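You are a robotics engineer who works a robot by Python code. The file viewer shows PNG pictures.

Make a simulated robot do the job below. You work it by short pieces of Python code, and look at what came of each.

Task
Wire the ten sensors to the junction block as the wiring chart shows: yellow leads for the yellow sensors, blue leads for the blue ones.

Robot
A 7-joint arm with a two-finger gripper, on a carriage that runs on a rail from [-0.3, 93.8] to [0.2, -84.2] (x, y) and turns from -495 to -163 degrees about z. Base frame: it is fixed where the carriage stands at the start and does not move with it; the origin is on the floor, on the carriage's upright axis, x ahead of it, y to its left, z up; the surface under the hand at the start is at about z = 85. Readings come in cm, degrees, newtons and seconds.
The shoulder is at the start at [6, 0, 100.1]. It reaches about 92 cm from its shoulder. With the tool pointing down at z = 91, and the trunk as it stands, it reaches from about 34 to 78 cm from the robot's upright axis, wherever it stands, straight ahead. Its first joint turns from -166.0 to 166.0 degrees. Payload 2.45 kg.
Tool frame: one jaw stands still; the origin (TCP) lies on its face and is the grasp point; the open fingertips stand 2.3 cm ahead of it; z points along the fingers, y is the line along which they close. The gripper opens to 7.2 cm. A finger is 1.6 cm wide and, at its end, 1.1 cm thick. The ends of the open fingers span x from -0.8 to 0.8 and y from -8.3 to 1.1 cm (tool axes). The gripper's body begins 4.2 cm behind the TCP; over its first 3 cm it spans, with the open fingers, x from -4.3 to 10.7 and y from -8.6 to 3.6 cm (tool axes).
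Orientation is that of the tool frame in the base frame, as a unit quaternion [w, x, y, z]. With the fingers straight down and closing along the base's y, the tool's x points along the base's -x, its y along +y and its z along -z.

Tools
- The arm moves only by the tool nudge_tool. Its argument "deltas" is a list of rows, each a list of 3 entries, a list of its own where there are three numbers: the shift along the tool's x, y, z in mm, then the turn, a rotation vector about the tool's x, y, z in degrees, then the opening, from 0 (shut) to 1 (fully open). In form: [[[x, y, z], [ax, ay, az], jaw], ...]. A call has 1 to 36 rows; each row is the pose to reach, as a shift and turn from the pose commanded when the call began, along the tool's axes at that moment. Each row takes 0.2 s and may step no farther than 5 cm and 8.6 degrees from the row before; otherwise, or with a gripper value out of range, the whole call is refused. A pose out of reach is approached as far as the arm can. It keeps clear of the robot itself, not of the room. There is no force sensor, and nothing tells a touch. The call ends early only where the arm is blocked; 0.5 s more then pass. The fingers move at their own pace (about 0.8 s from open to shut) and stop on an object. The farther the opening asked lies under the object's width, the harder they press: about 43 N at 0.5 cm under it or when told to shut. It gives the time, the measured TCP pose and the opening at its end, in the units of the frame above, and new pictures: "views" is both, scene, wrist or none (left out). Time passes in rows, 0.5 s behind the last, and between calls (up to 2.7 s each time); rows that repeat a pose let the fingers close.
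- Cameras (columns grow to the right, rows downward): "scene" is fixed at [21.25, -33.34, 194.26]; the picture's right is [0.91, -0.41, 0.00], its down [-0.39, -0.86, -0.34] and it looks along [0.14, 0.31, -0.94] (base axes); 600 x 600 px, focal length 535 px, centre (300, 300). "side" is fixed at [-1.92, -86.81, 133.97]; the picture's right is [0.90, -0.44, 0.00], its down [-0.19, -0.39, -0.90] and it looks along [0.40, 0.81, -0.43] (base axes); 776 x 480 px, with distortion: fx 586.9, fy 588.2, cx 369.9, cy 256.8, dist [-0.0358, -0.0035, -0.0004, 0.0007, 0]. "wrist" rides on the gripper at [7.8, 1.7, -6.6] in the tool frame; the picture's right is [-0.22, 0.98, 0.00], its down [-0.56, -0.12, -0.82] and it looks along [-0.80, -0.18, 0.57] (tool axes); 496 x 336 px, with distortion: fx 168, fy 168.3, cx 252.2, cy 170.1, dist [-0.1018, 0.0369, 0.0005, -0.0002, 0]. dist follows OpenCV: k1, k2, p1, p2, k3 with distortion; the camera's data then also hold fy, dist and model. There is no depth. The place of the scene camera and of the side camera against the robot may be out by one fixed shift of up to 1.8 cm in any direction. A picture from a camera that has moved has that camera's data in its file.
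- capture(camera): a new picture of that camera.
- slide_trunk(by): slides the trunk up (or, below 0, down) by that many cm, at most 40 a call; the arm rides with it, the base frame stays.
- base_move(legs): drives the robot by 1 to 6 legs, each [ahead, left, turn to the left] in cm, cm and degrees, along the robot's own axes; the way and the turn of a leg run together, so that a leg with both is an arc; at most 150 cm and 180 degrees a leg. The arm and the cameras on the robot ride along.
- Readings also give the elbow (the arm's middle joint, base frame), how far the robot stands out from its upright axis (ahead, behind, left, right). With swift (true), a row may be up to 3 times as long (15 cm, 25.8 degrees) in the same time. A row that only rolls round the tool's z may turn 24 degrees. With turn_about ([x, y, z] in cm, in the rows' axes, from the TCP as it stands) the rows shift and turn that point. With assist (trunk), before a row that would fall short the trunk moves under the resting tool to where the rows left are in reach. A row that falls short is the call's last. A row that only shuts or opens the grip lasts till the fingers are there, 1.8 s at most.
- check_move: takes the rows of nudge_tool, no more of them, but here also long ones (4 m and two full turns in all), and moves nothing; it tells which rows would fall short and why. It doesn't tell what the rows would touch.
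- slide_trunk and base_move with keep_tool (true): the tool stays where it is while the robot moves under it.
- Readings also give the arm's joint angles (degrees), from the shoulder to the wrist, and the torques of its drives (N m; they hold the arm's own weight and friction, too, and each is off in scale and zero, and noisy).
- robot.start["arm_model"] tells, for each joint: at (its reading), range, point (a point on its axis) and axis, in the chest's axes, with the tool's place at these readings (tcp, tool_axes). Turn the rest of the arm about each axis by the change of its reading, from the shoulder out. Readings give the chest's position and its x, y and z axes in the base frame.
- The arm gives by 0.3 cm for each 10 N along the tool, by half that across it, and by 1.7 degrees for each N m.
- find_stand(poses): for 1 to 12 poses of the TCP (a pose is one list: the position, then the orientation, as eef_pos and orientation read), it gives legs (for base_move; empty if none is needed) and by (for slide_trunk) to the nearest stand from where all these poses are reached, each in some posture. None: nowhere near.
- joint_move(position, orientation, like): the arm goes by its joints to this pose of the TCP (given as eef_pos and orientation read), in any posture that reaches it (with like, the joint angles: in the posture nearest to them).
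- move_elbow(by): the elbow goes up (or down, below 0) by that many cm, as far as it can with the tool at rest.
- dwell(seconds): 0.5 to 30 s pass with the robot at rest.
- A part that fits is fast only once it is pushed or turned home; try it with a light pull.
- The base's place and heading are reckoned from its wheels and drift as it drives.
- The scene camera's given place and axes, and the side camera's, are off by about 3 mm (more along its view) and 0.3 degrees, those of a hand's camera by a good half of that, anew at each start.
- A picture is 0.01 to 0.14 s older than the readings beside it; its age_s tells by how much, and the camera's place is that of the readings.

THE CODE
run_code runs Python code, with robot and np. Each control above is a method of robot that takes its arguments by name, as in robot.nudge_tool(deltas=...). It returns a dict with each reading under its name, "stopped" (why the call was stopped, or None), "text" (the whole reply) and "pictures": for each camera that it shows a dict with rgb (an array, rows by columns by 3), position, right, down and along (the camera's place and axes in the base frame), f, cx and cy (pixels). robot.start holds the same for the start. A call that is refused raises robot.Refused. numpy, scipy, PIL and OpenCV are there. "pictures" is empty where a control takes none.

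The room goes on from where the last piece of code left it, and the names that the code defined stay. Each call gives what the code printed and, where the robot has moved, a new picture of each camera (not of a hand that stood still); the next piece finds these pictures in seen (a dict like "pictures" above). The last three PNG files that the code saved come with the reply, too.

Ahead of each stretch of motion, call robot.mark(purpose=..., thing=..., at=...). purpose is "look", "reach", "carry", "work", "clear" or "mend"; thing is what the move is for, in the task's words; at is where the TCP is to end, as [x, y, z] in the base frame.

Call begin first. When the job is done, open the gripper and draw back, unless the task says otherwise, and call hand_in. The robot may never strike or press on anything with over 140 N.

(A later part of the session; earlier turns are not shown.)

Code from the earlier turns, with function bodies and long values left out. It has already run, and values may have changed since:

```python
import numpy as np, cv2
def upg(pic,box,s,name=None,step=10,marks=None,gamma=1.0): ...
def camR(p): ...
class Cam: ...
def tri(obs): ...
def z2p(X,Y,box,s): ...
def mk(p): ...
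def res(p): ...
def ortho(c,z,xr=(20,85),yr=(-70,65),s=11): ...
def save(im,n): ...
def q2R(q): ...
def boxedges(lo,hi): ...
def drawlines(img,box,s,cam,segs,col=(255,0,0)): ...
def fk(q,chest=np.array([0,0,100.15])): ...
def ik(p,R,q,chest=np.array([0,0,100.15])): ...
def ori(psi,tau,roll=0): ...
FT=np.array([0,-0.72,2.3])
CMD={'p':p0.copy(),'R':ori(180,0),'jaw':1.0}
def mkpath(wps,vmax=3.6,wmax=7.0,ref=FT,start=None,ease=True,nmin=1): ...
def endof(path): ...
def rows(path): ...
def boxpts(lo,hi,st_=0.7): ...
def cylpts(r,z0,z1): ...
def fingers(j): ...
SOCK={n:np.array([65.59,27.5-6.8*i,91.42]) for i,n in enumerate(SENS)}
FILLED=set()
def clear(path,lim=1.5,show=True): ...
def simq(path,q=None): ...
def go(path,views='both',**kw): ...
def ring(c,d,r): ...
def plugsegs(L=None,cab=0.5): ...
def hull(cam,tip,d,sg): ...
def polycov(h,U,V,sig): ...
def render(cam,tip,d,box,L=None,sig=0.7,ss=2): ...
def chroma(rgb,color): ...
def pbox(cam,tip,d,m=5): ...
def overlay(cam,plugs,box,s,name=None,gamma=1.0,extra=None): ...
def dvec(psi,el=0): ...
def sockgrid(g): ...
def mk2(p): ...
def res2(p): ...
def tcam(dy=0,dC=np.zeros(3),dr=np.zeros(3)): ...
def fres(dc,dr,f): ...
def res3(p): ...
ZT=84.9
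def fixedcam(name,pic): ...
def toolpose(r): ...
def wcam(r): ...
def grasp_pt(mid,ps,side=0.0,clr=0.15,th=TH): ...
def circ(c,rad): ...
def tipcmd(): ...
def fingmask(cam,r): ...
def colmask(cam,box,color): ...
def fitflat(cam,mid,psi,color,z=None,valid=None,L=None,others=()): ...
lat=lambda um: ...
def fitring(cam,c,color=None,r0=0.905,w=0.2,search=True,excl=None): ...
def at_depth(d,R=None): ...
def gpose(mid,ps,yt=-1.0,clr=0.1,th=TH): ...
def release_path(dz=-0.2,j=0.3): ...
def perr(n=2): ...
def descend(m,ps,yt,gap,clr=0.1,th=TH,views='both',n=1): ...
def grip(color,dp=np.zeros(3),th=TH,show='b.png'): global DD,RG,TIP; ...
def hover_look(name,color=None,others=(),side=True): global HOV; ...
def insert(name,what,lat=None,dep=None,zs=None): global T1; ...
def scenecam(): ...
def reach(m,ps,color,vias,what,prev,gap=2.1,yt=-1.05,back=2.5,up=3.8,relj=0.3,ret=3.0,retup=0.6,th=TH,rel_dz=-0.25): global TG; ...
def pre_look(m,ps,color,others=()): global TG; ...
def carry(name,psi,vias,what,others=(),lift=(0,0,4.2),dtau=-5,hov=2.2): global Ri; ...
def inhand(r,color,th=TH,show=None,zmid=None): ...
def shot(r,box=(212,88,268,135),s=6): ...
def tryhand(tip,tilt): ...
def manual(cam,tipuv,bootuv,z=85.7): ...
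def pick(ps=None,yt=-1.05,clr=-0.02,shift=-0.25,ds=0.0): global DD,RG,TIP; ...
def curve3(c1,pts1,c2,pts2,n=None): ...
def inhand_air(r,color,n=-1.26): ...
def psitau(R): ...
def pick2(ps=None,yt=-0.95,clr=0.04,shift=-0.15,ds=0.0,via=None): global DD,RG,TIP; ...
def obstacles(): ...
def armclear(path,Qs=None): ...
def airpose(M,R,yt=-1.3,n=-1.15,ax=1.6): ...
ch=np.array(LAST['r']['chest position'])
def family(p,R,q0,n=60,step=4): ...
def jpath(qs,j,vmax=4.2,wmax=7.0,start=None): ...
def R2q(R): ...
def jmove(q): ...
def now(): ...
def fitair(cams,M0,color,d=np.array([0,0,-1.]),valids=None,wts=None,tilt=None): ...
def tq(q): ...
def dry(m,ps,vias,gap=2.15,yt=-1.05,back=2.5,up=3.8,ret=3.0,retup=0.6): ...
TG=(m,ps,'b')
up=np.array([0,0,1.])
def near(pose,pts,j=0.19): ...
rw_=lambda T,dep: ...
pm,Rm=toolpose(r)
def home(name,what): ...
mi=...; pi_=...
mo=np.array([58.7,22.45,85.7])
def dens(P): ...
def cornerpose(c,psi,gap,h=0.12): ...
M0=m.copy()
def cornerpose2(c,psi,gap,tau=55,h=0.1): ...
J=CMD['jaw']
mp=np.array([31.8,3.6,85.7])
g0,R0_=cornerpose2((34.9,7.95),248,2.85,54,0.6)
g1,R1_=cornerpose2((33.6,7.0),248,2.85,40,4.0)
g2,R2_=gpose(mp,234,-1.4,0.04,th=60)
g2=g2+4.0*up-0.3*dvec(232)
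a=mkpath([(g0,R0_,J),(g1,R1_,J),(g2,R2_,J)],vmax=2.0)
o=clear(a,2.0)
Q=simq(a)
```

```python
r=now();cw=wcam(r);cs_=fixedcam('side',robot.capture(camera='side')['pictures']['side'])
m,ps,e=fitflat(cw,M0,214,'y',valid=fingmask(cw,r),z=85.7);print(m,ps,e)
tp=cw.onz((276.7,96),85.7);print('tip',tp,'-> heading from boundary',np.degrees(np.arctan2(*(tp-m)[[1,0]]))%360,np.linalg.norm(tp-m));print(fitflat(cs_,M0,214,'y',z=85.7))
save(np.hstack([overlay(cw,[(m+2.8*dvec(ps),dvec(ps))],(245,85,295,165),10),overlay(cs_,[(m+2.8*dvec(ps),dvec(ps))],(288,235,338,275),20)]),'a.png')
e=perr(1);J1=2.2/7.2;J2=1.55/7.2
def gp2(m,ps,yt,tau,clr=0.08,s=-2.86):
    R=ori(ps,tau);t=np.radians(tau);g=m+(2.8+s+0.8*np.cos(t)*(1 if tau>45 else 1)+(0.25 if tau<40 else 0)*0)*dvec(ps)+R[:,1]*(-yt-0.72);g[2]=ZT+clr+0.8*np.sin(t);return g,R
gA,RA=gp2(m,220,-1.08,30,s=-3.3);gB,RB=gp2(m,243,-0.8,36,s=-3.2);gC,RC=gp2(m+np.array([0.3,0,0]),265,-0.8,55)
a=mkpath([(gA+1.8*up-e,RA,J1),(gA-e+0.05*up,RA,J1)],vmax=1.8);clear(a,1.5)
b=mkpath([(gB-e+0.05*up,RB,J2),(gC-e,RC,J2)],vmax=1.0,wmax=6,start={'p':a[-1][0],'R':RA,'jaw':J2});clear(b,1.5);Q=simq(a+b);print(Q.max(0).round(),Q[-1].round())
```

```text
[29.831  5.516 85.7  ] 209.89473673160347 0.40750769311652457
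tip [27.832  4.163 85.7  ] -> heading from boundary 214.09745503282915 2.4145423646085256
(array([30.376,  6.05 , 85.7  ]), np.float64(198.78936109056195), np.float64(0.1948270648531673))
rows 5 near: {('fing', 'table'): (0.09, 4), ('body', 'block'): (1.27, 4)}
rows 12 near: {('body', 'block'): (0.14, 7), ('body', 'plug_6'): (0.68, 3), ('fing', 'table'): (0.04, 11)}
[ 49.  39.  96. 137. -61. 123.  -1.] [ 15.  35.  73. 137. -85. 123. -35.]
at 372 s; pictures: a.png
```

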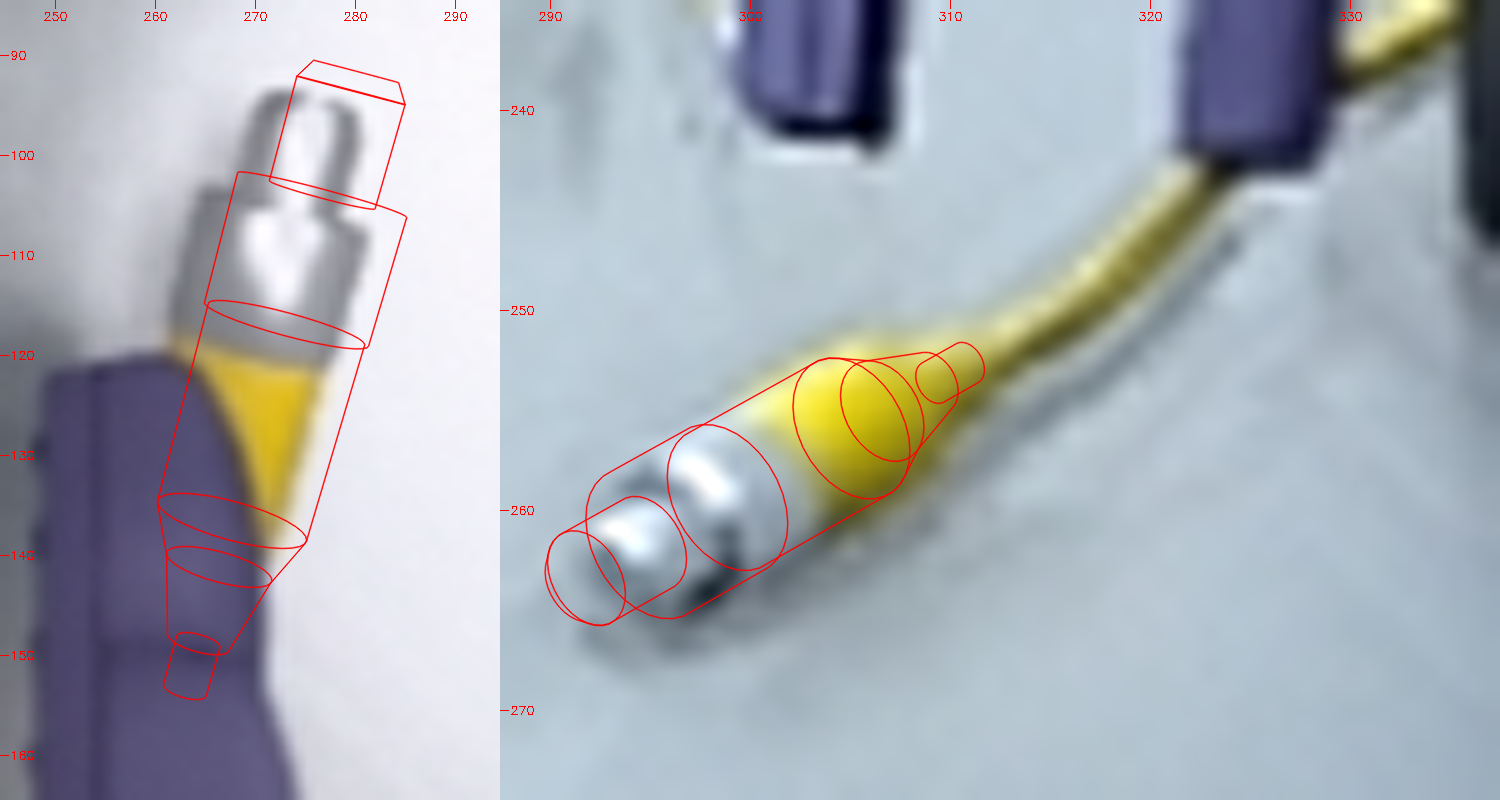

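```python
tp=cw.onz((275.4,93.8),85.66);bd=cw.onz((269.4,120.3),85.66);d=(tp-bd);print(np.linalg.norm(d));d/=np.linalg.norm(d);ps=np.degrees(np.arctan2(d[1],d[0]))%360;m=bd-0.7*d;m[2]=85.7;print(m,ps)
save(np.hstack([overlay(cw,[(m+2.8*dvec(ps),dvec(ps))],(245,85,295,165),10),overlay(cs_,[(m+2.8*dvec(ps),dvec(ps))],(288,235,338,275),20)]),'a.png')
gA,RA=gp2(m,220,-1.1,30,s=-3.3);gB,RB=gp2(m,250,-0.8,35,s=-3.2);gB2,RB2=gp2(m,263,-0.8,43,s=-3.05);gC,RC=gp2(m,268,-0.8,55)
a=mkpath([(gA+1.8*up-e,RA,J1),(gA-e+0.05*up,RA,J1)],vmax=1.8);o1=clear(a,1.5)
b=mkpath([(gB-e+0.06*up,RB,J2),(gB2-e+0.05*up,RB2,J2),(gC-e+0.02*up,RC,J2)],vmax=1.0,wmax=6,start={'p':a[-1][0],'R':RA,'jaw':J2});o2=clear(b,1.5);Q=simq(a+b);print(Q.max(0).round(),Q[-1].round())
```

```text
2.22096862531871
[30.256  5.522 85.7  ] 212.25592617130627
rows 5 near: {('fing', 'table'): (0.09, 4), ('body', 'block'): (1.27, 4), ('body', 'plug_6'): (1.36, 4)}
rows 13 near: {('body', 'block'): (0.65, 7), ('body', 'plug_6'): (0.32, 3), ('fing', 'table'): (0.06, 12)}
[ 49.  39.  96. 138. -62. 122.  -2.] [ 15.  34.  73. 138. -86. 122. -36.]
at 372 s; pictures: a.png
```

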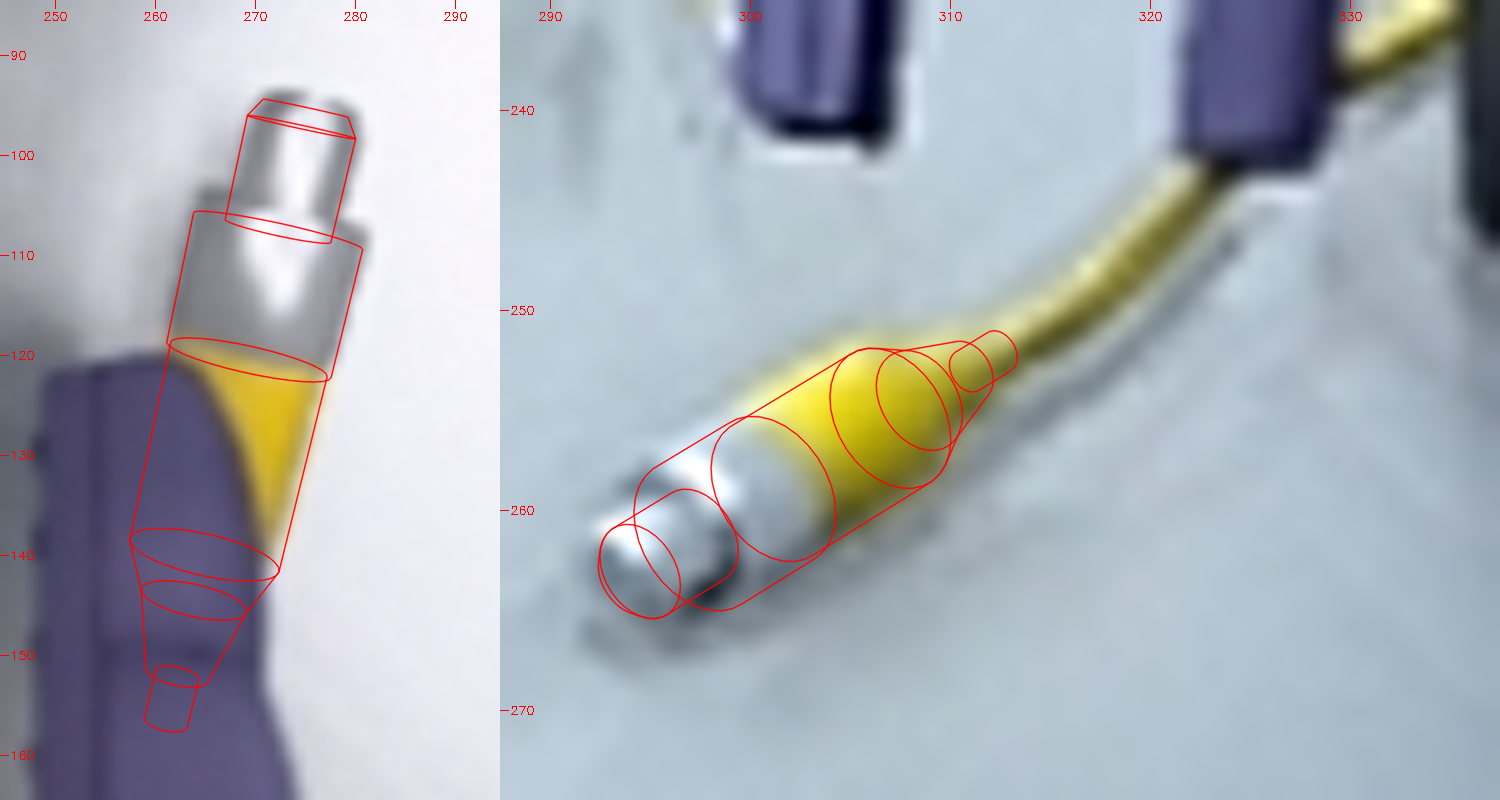

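```python
m=m+0.05*dvec(ps);J1=2.35/7.2;gA,RA=gp2(m,219,-1.3,29,s=-3.3);m1=m+0.5*RA[:,1]
gB,RB=gp2(m1,248,-0.8,32,s=-3.2);gB2,RB2=gp2(m1,261,-0.8,42,s=-3.05);gC,RC=gp2(m1,266,-0.8,55)
a=mkpath([(gA+1.8*up-e,RA,J1),(gA-e+0.07*up,RA,J1)],vmax=1.8);o1=clear(a,1.5);a+=[(a[-1][0],RA,J2),(a[-1][0],RA,J2)]
b=mkpath([(gB-e+0.08*up,RB,J2),(gB2-e+0.06*up,RB2,J2),(gC-e+0.03*up,RC,J2)],vmax=1.0,wmax=6,start=endof(a));o2=clear(b,1.5)
if all(v[0]>0.5 for k,v in o2.items() if k[1]!='table'):
    r=go(a+b);pre_look(m1,262,'y')
```

```text
rows 6 near: {('fing', 'table'): (0.11, 5), ('body', 'block'): (1.36, 5)}
rows 13 near: {('body', 'block'): (0.83, 7), ('fing', 'table'): (0.07, 12), ('body', 'plug_6'): (0.75, 3)}
t 376.6 pos [29.2   7.46 86.98] err [-0.093 -0.009  0.037] rot [0.13 0.08 0.12] gap 1.52 q [13.9, 34.3, 72.3, 136.7, -84.1, 121.9, -35.0] tq [-0.04, -10.92, 1.82, -2.46, 0.03, 0.42, 0.46] chest 86.08 
plug [29.82   5.817 85.7  ] 264.1 e 0.1 moved [-0.079 -0.068]
at 377 s; pictures: scene, wrist, side, a.png
```

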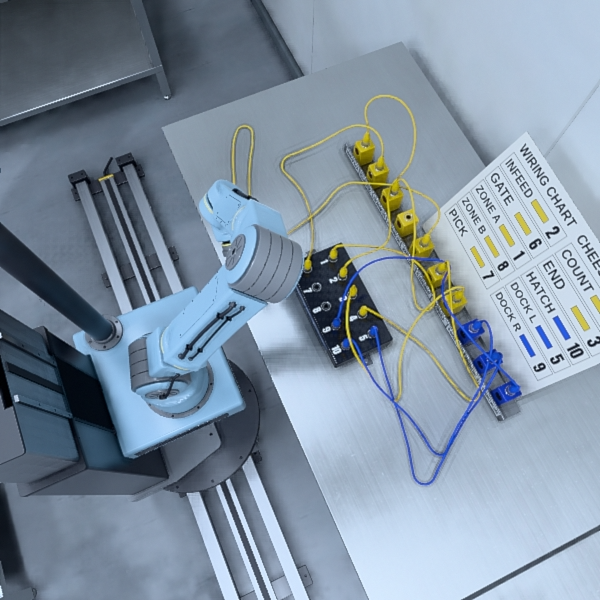

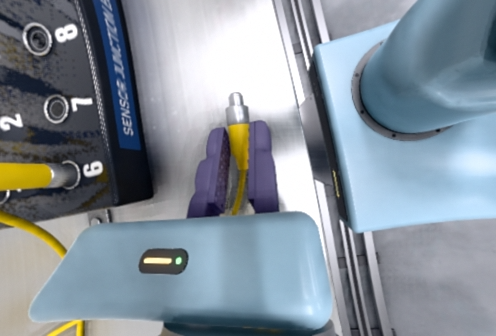

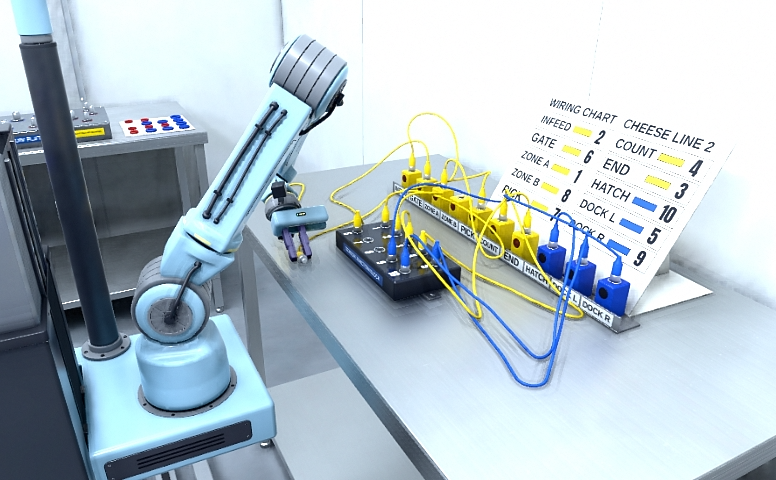

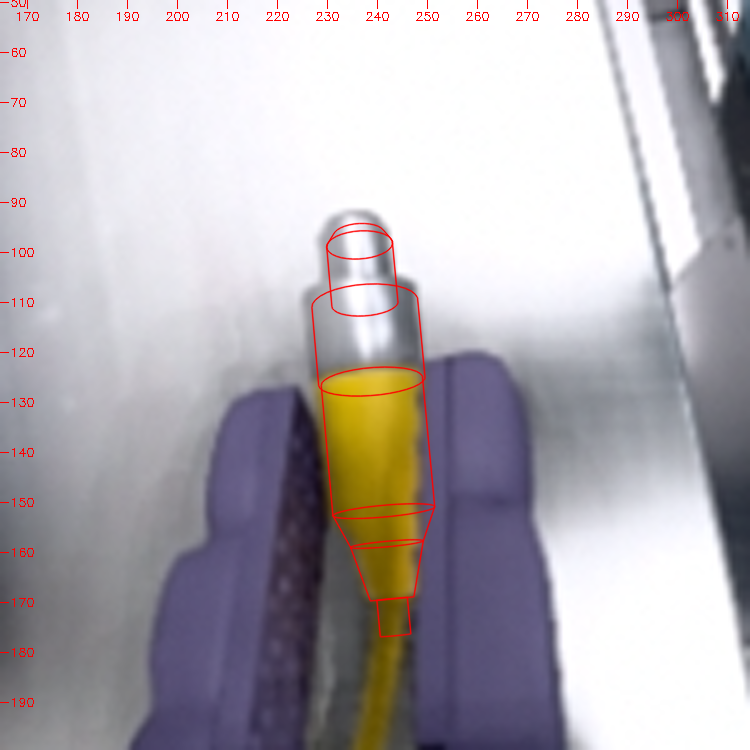

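```python
cs0=fixedcam('side',robot.capture(camera='side')['pictures']['side']);m,ps,_=TG
R_=CMD['R'];p_=CMD['p'];y=R_[:,1];Jo=1.95/7.2
r=go([(p_+0.1*y,R_,Jo),(p_+0.12*y,R_,Jo),(p_+0.05*y,R_,Jo),(p_,R_,0),(p_,R_,0)],views='both');RG=r;TIP,DD=inhand(r,'y',show='b.png');print(TIP,DD)
cs_=fixedcam('side',r['pictures']['side']);pm,Rm=toolpose(r);cw=wcam(r)
save(np.hstack([overlay(cs0,[(m+2.8*dvec(ps),dvec(ps))],(285,235,320,270),18),overlay(cs_,[(pm+Rm@TIP,Rm@DD)],(285,235,320,270),18),overlay(cw,[(pm+Rm@TIP,Rm@DD)],(215,85,265,175),7)]),'a.png')
```

```text
t 378.2 pos [29.33  7.42 86.96] err [ 0.037 -0.049  0.017] rot [0.06 0.15 0.08] gap 1.34 q [13.9, 34.1, 72.2, 136.7, -84.1, 121.9, -35.2] tq [0.17, -11.16, 2.6, -2.74, 0.08, 0.36, 0.52] chest 86.08 
in hand mid [ 0.151 -0.722  2.463] dir [ 0.574 -0.014  0.819] e 0.08 tcp z 87.0 n -1.29 axial 2.1
[ 1.758 -0.71   4.756] [0.574 0.    0.819]
Traceback (most recent call last):
  File "code164", line 4, in <module>
    cs_=fixedcam('side',r['pictures']['side']);pm,Rm=toolpose(r);cw=wcam(r)
                        ~~~~~~~~~~~~~^^^^^^^^
KeyError: 'side'
at 378 s; pictures: scene, wrist, side, b.png
```

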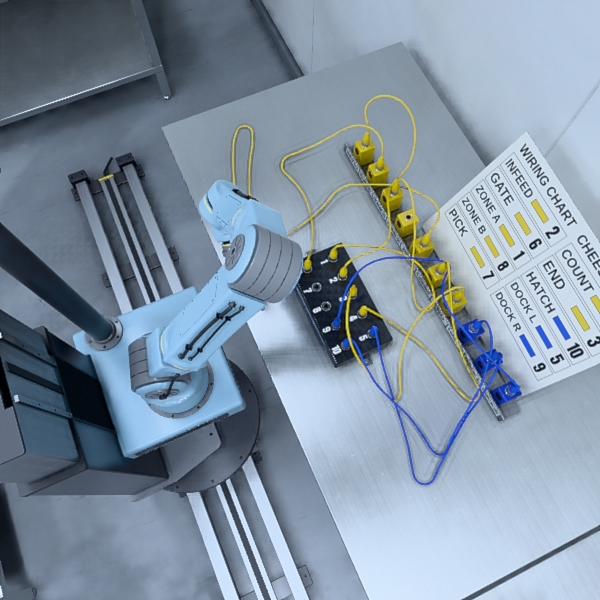

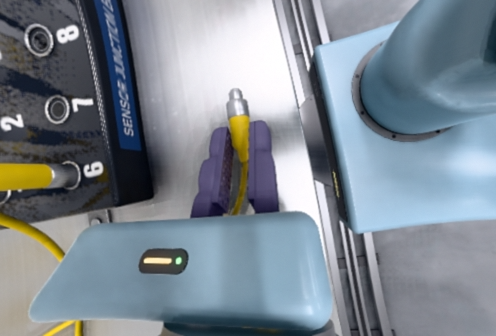

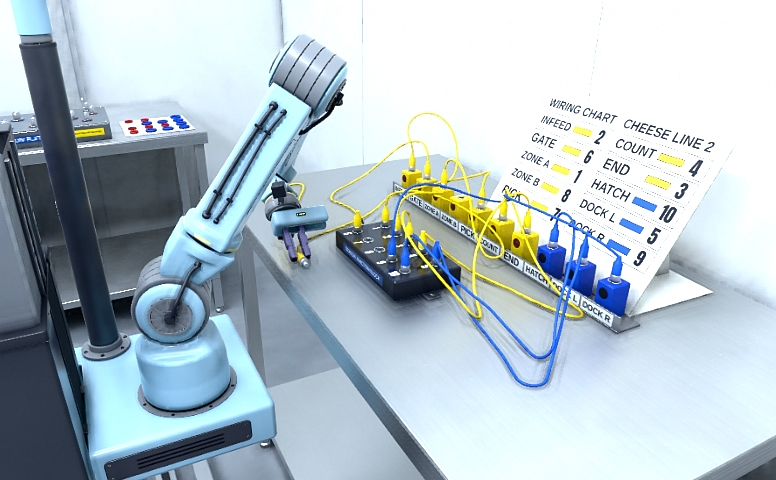

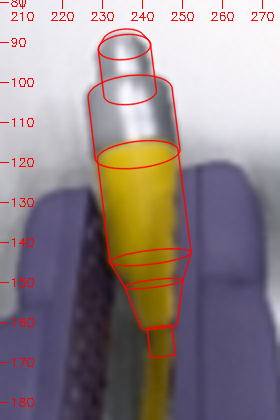

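```python
r=now();pm,Rm=toolpose(r);cw=wcam(r);cs_=fixedcam('side',robot.capture(camera='side')['pictures']['side'])
save(np.hstack([overlay(cs0,[(m+2.8*dvec(ps),dvec(ps))],(285,235,320,270),18),overlay(cs_,[(pm+Rm@TIP,Rm@DD)],(285,235,320,270),18),overlay(cw,[(pm+Rm@TIP,Rm@DD)],(215,80,265,170),7)]),'a.png')
S=SOCK['7']
for psi,vias in [(180,[((31,1.5,95),ori(252,25)),((37.5,1,94.5),ori(205,-20))]),(175,[((31,1.5,96),ori(225,42)),((37.5,1,95),ori(185,0))]),(175,[((32,1,96),ori(262,5)),((38,1,94.5),ori(220,-30))])]:
    a=mkpath([(tipcmd()+np.array([-0.5,0,4.2]),ori(266,50),0)]+[(p,R,0) for p,R in vias]+[(S+np.array([0,0,2.2]),ori(psi,-35),0)],ref=TIP);Q=simq(a);clear(a,2);print(len(a),Q.min(0).round(),Q.max(0).round(),Q[-1].round(),fk(Q[-1],ch)[2][3].round())
```

```text
rows 22 near: {('fing', 'table'): (0.9, 0)}
22 [ 16.  19.  74. 122. -85.  59. -54.] [ 88.  45. 127. 138. -66. 122.  57.] [ 88.  35. 123. 138. -85.  59.  57.] [ 10. -22. 120.]
rows 24 near: {('fing', 'table'): (0.9, 0)}
24 [ 16.   9.  74. 110. -83.  34. -53.] [123.  32. 139. 137. -34. 132.  49.] [123.  16. 139. 137. -57.  34.  49.] [  4.  -8. 126.]
rows 25 near: {('fing', 'table'): (0.92, 0)}
25 [ 16.  20.  74. 124. -91.  70. -56.] [ 84.  59. 132. 137. -70. 122.  63.] [ 82.  39. 122. 137. -91.  70.  63.] [ 13. -23. 119.]
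at 378 s; pictures: a.png
```

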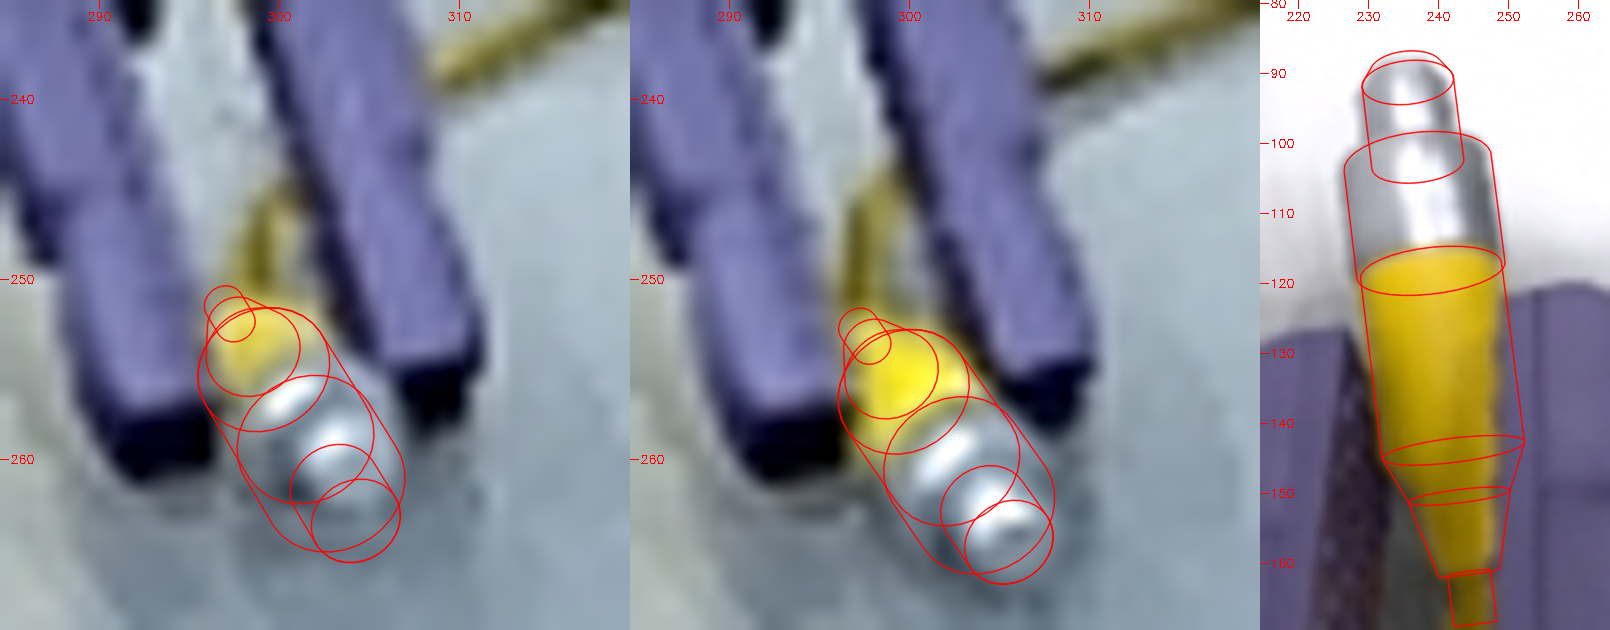

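```python
robot.mark(purpose='carry',thing='yellow lead for PICK (port 7 end)',at=[40.5,2.2,92.3])
carry('7',178,[((31,1.5,95),ori(252,25)),((37.5,1,94.5),ori(205,-20))],'yellow lead for PICK (port 7 end)',others=('8',),lift=(-0.5,0,4.2))
```

```text
rows 22 near: {('fing', 'table'): (0.91, 0)}
every row is in reach [ 88.  34. 122. 137. -85.  59.  59.]
t 383.1 pos [40.53  2.33 95.64] err [-0.057  0.018 -0.135] rot [ 0.15 -0.06  0.  ] gap 1.34 q [90.7, 31.7, 122.5, 137.4, -82.0, 55.4, 59.3] tq [-0.02, -4.84, 2.44, -6.79, -0.64, -0.4, 0.18] chest 86.19 
  7 [41.578  1.541 88.7  ] d [-0.142  0.031] r 0.901 e 17.6
  8 [41.594 -3.051 88.7  ] d [-0.126  0.039] r 0.898 e 17.3
tip [41.796  1.562 90.773] socket-tip [-0.218 -0.021 -2.073] lat -0.028 depth -0.217
at 383 s; pictures: scene, wrist, side, a.png
```

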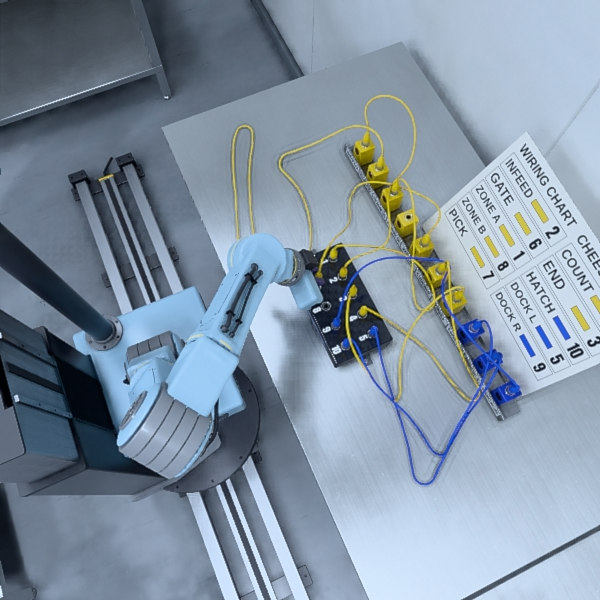

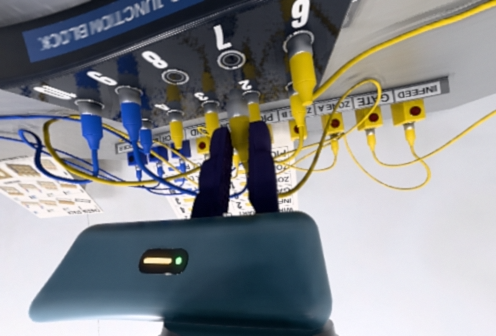

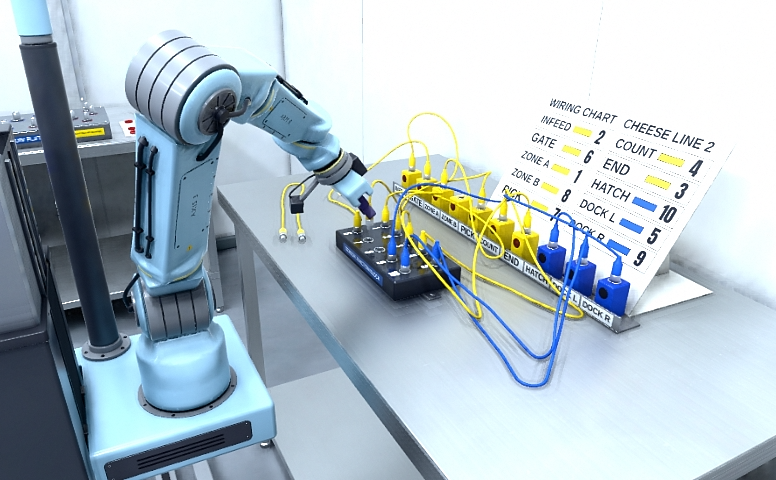

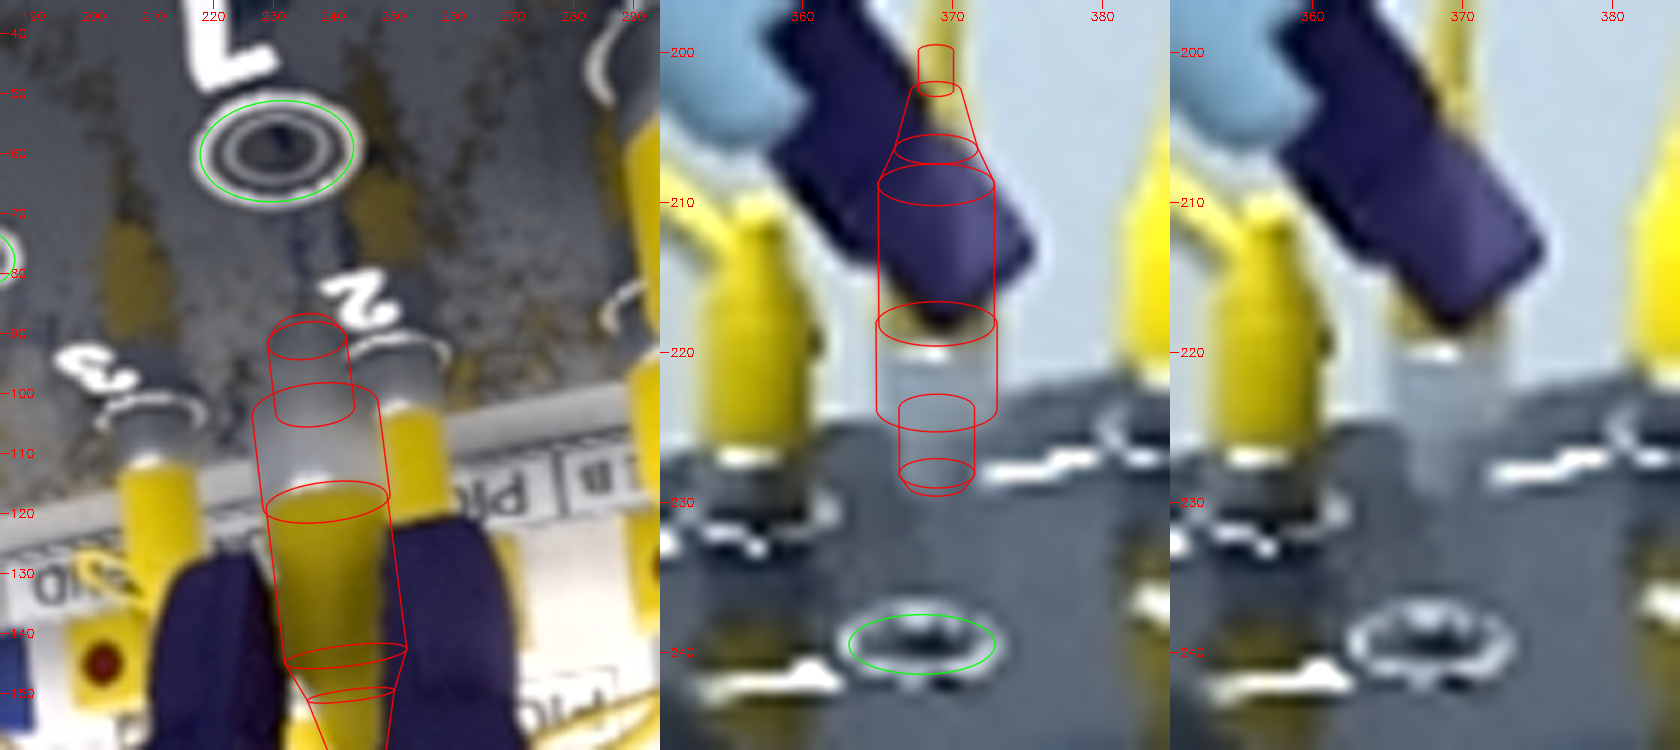

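```python
insert('7','yellow lead for PICK (port 7 end)',dep=-0.19)
cs_=fixedcam('side',robot.capture(camera='side')['pictures']['side']);sc=scenecam();save(ortho(sc,85.6,(23,72),(-10,55),18),'b.png');save(np.hstack([upg(sc.rgb,(315,150,465,305),6),upg(cs_.rgb,(355,125,515,265),6.65)[:930]]),'c.png')
```

```text
corr lat -0.03 dep -0.19 dz -2.07
t 384.4 pos [40.43  2.27 93.36] err [ 0.034 -0.021  0.208] rot [ 0.   -0.17  0.08] gap 1.34 q [88.9, 30.3, 118.6, 140.7, -85.8, 51.1, 65.7] tq [0.76, -4.84, 1.45, -5.26, -0.47, -0.51, 0.33] chest 86.21 
depth 0.25
t 385.3 pos [40.41  2.22 92.61] err [ 0.014 -0.071  0.658] rot [-0.22 -0.63  0.01] gap 1.34 q [88.4, 29.5, 117.3, 141.9, -88.1, 49.5, 69.0] tq [-0.53, -5.14, 0.31, 0.72, 0.93, -0.17, 0.37] chest 86.06 
depth 0.97
t 386.0 pos [40.29  2.2  92.54] err [-0.106 -0.091 -0.362] rot [0.22 0.08 0.15] gap 1.34 q [88.3, 30.2, 117.4, 141.3, -86.5, 50.1, 67.0] tq [0.12, -5.09, 3.39, -9.8, -1.26, -0.56, 0.13] chest 86.02 
depth 0.96
at 386 s; pictures: scene, wrist, side, a.png, b.png, c.png
```

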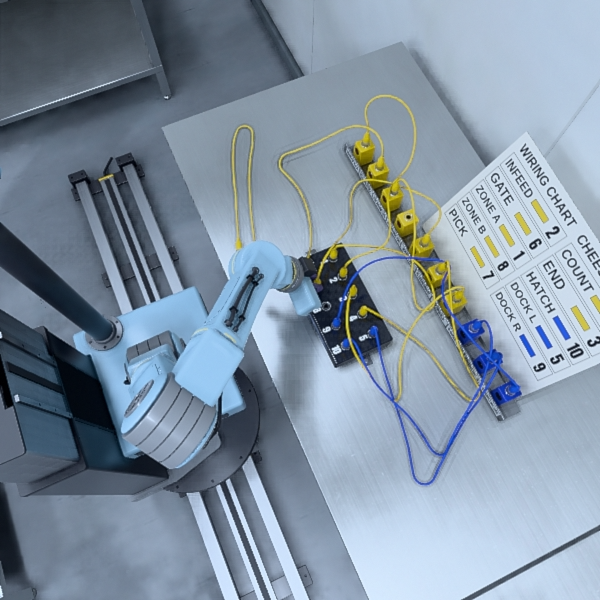

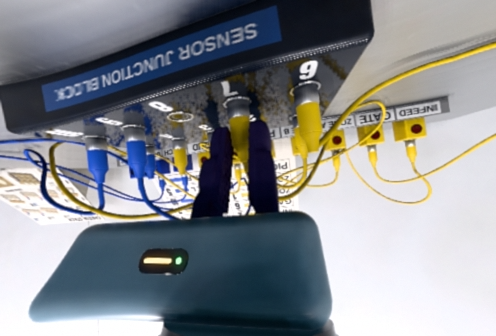

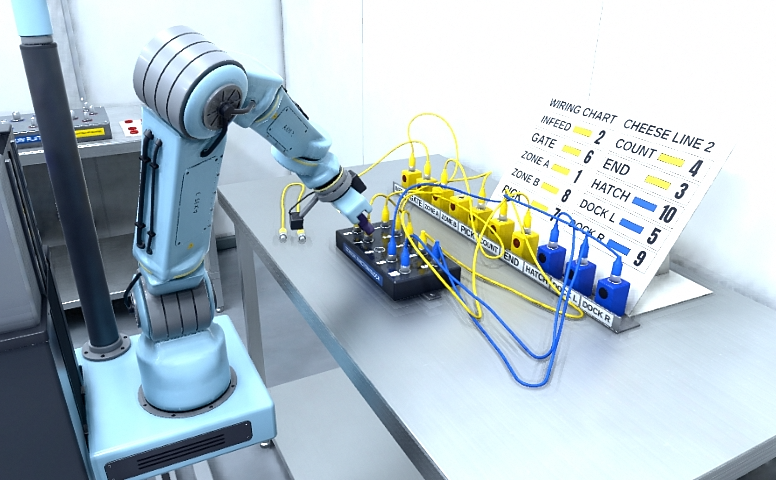

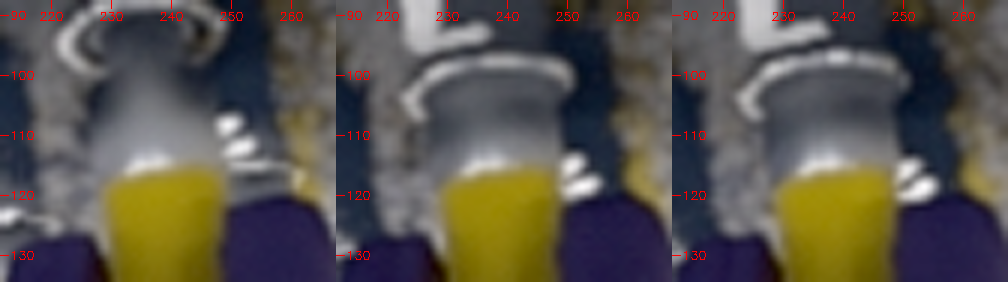

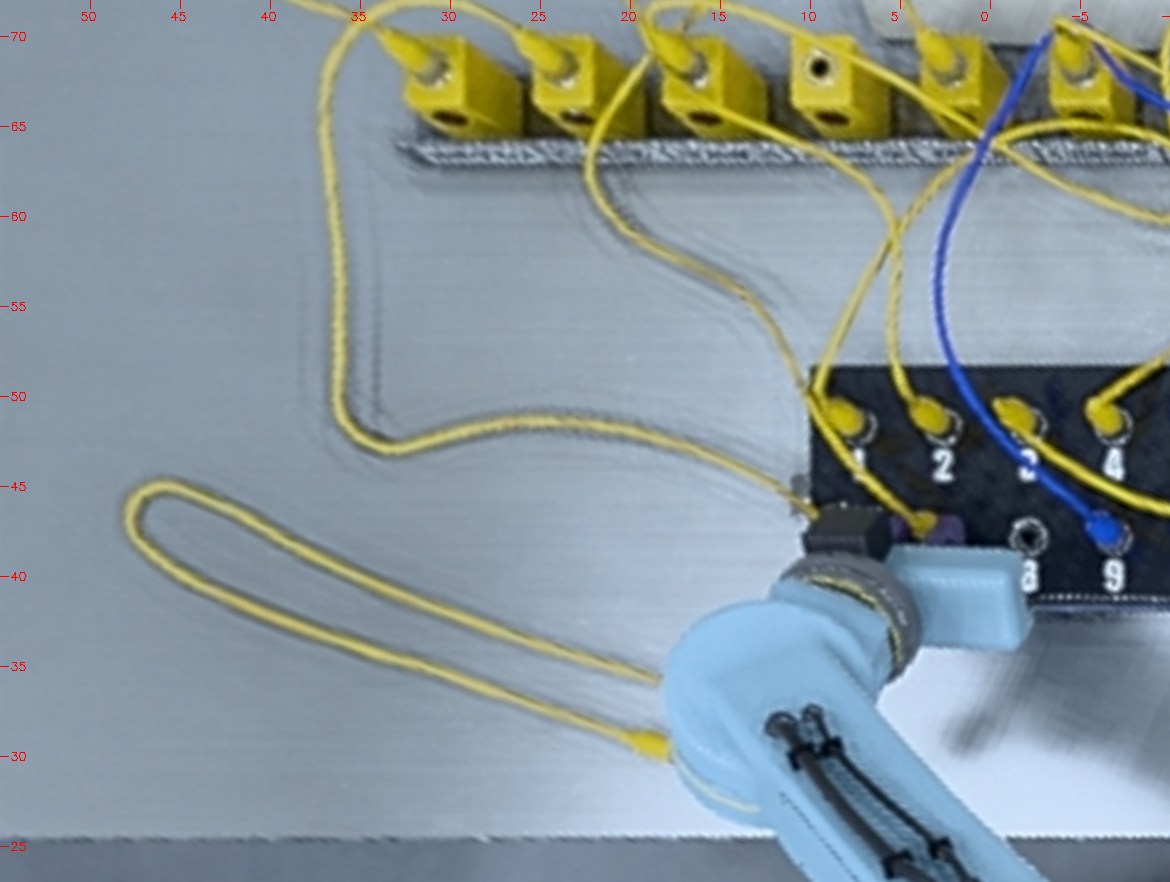

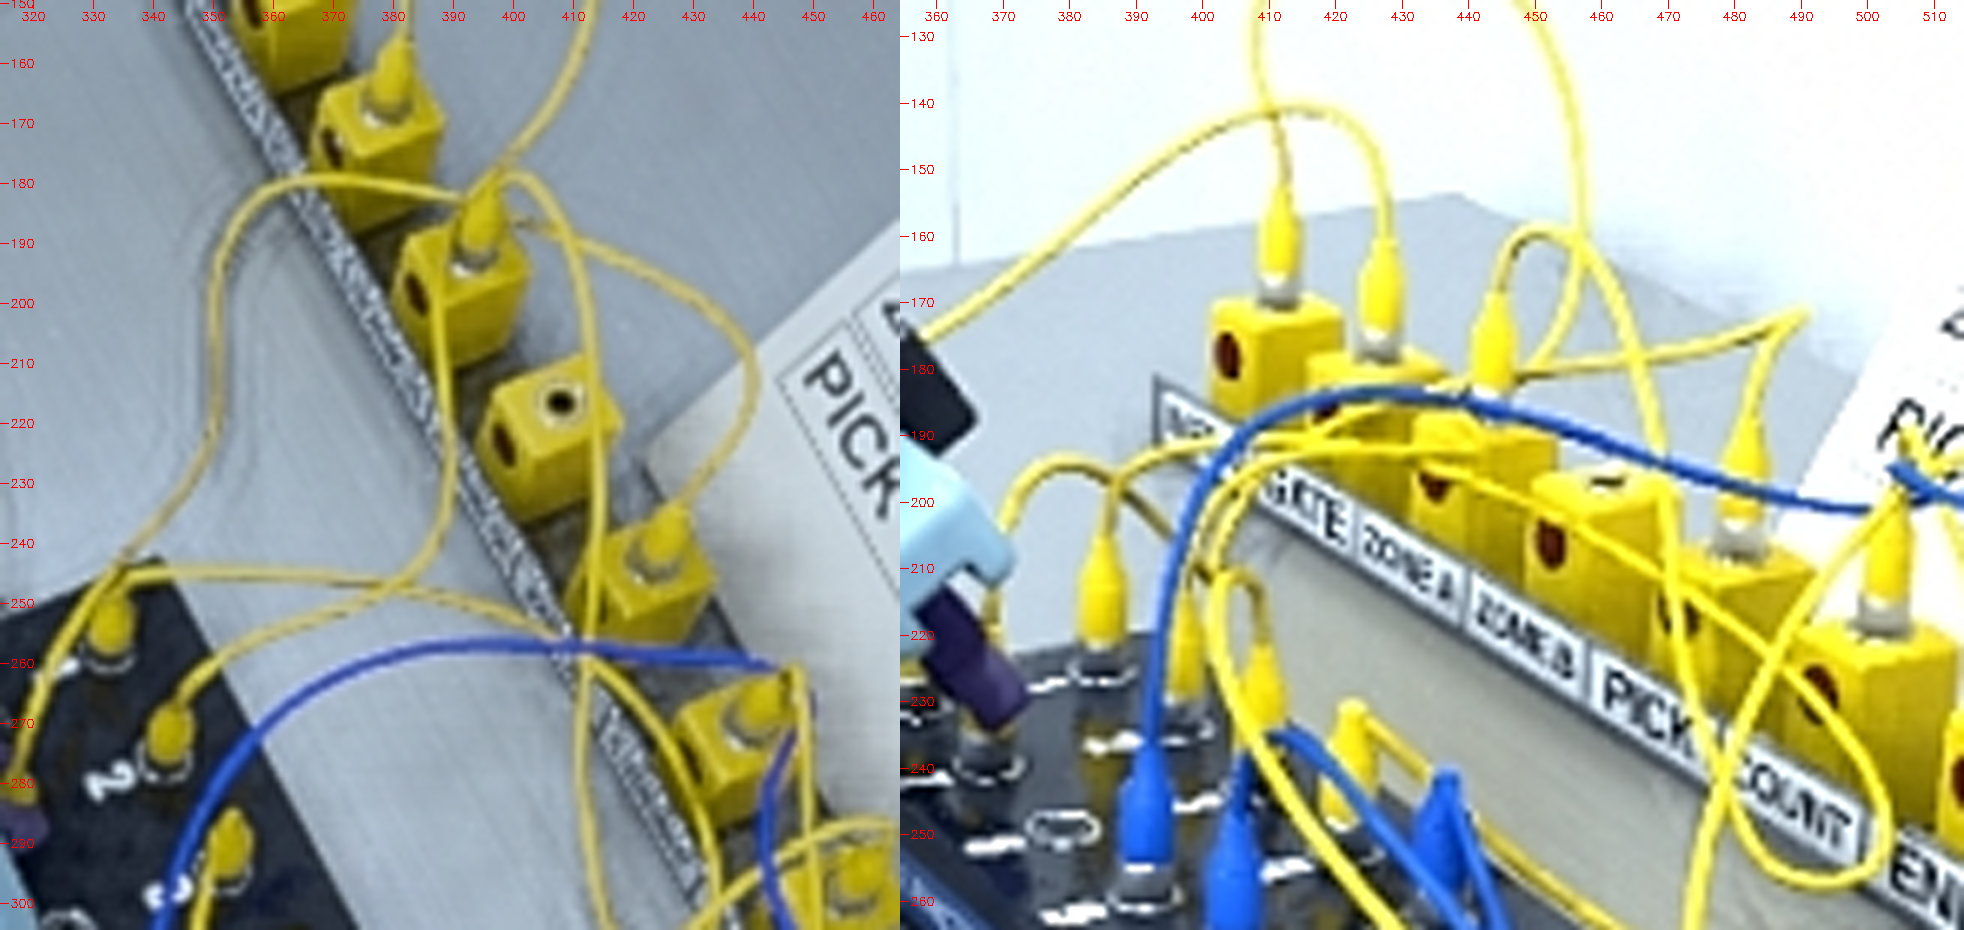

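```python
cs=scenecam();sd=fixedcam('side',robot.capture(camera='side')['pictures']['side'])
save(ortho(cs,85.7,xr=(20,80),yr=(-40,60),s=11),'a.png');save(cv2.resize(sd.rgb,None,fx=1.6,fy=1.6,interpolation=cv2.INTER_CUBIC),'b.png')
print(CMD, FILLED)
```

```text
{'p': array([40.396,  2.291, 92.902]), 'R': array([[-0.819,  0.035,  0.573],
       [ 0.029,  0.999, -0.02 ],
       [-0.574, -0.   , -0.819]]), 'jaw': 0} {'9', 'GATE', 'ZONE A', 'END', '5', 'INFEED', 'COUNT', '4', '1', '10', '6', 'PICK', 'DOCK R', 'HATCH', '2', '3', '7', 'DOCK L'}
at 386 s; pictures: a.png, b.png
```

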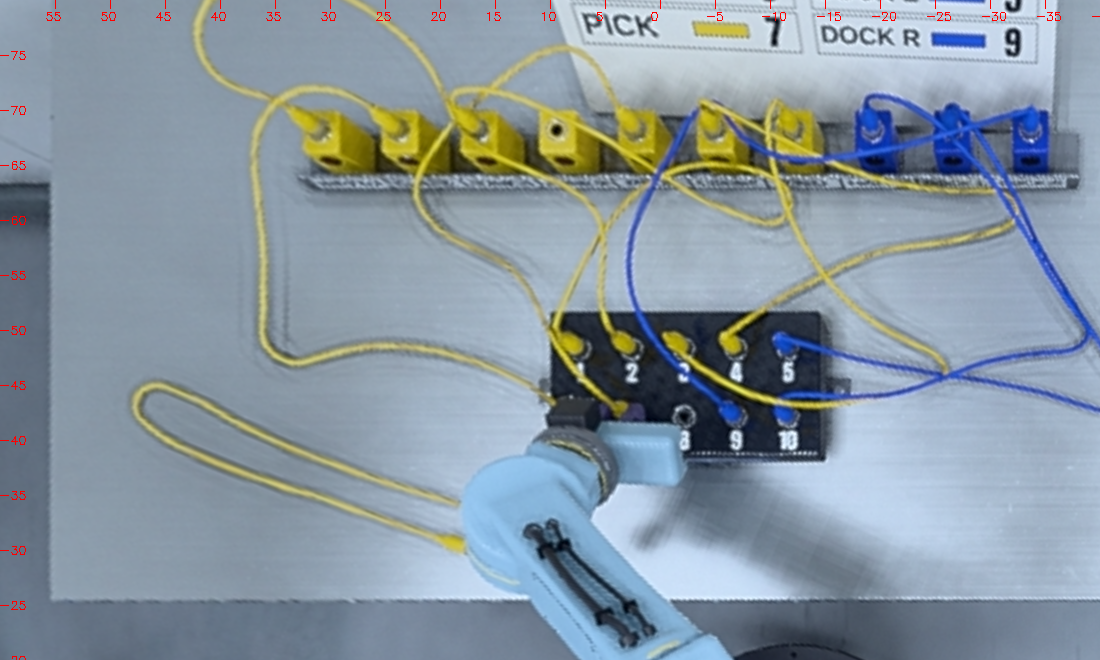

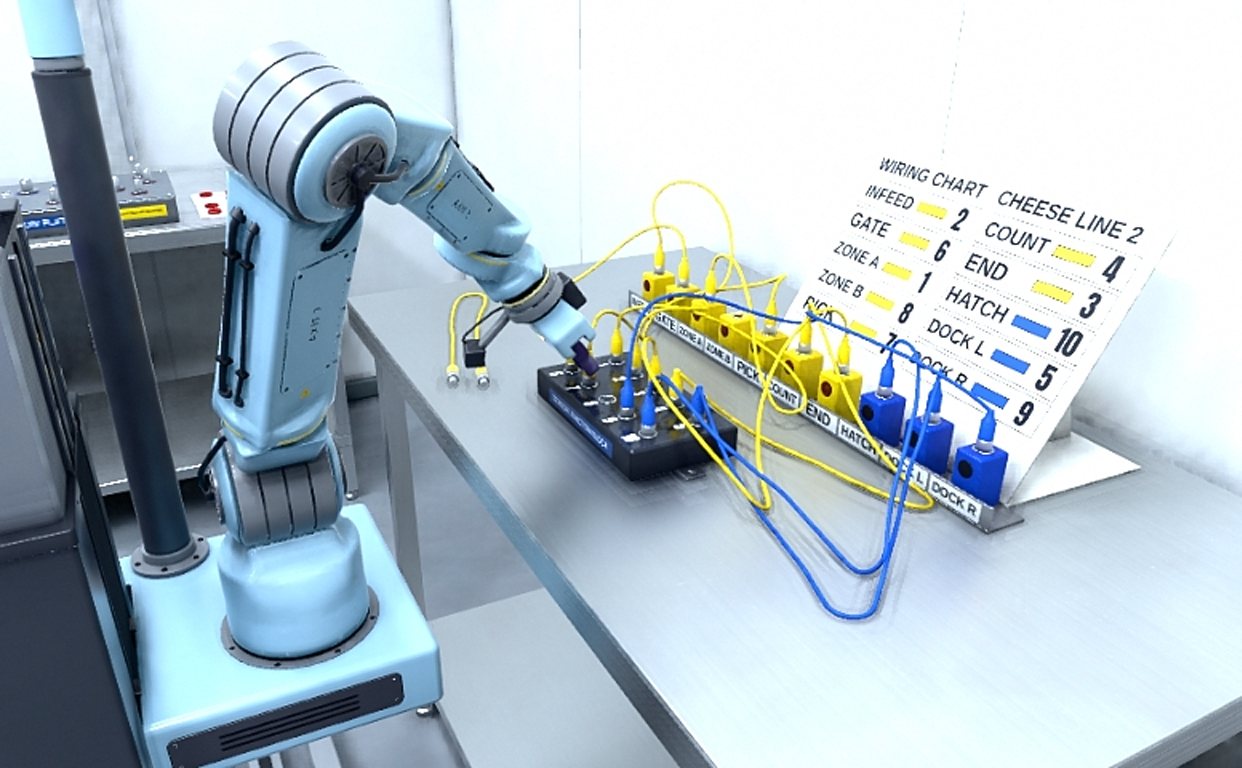

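```python
print(LY3i,LY3o)
mi=np.array([30.1,17.9,85.7]);pi_=252;mo=np.array([33.6,16.4,85.7]);po_=258
im1=overlay(sd,[(mi+2.8*dvec(pi_),dvec(pi_)),(mo+2.8*dvec(po_),dvec(po_))],(260,170,340,260),9)
im2=overlay(cs,[(mi+2.8*dvec(pi_),dvec(pi_)),(mo+2.8*dvec(po_),dvec(po_))],tuple(int(v) for v in np.r_[cs.proj(mi)-45,cs.proj(mi)+45]),9)
save(np.hstack([im1,im2[:810,:]]),'a.png')
V=[((34,4,99),ori(205,-15)),((30,12,96),ori(240,30))]
a,Q=dry(mi,pi_,V);print(len(a))
```

```text
Traceback (most recent call last):
  File "code170", line 1, in <module>
    print(LY3i,LY3o)
          ^^^^
NameError: name 'LY3i' is not defined
at 386 s; pictures: none, as the robot has not moved
```

```python
mi=np.array([30.1,17.9,85.7]);pi_=252;mo=np.array([33.6,16.4,85.7]);po_=258
im1=overlay(sd,[(mi+2.8*dvec(pi_),dvec(pi_)),(mo+2.8*dvec(po_),dvec(po_))],(260,170,340,260),9)
c0=cs.proj(mi).astype(int)
im2=overlay(cs,[(mi+2.8*dvec(pi_),dvec(pi_)),(mo+2.8*dvec(po_),dvec(po_))],(c0[0]-45,c0[1]-45,c0[0]+45,c0[1]+45),9)
save(np.hstack([im1,im2]),'a.png')
V=[((34,4,99),ori(205,-15)),((30,12,96),ori(240,30))]
a,Q=dry(mi,pi_,V);print(len(a))
```

```text
rows 19 near: {}
[ 88.  30. 117. 141. -87.  50.  67.] [ 10. -19. 122.]
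[ 92.  32. 126. 140. -82.  56.  61.] [  8. -20. 122.]
[ 90.  41. 135. 130. -64.  79.  20.] [  9. -24. 119.]
[ 79.  36. 128. 123. -58.  96.  -7.] [ 13. -21. 120.]
[ 60.  23. 110. 119. -57. 109. -30.] [ 16. -11. 124.]
[  8.  28.  71. 114. -70. 129. -37.] [ 27.   1. 121.]
[ -9.  38.  60. 110. -81. 142. -41.] [ 32.   8. 117.]
21
at 386 s; pictures: a.png
```

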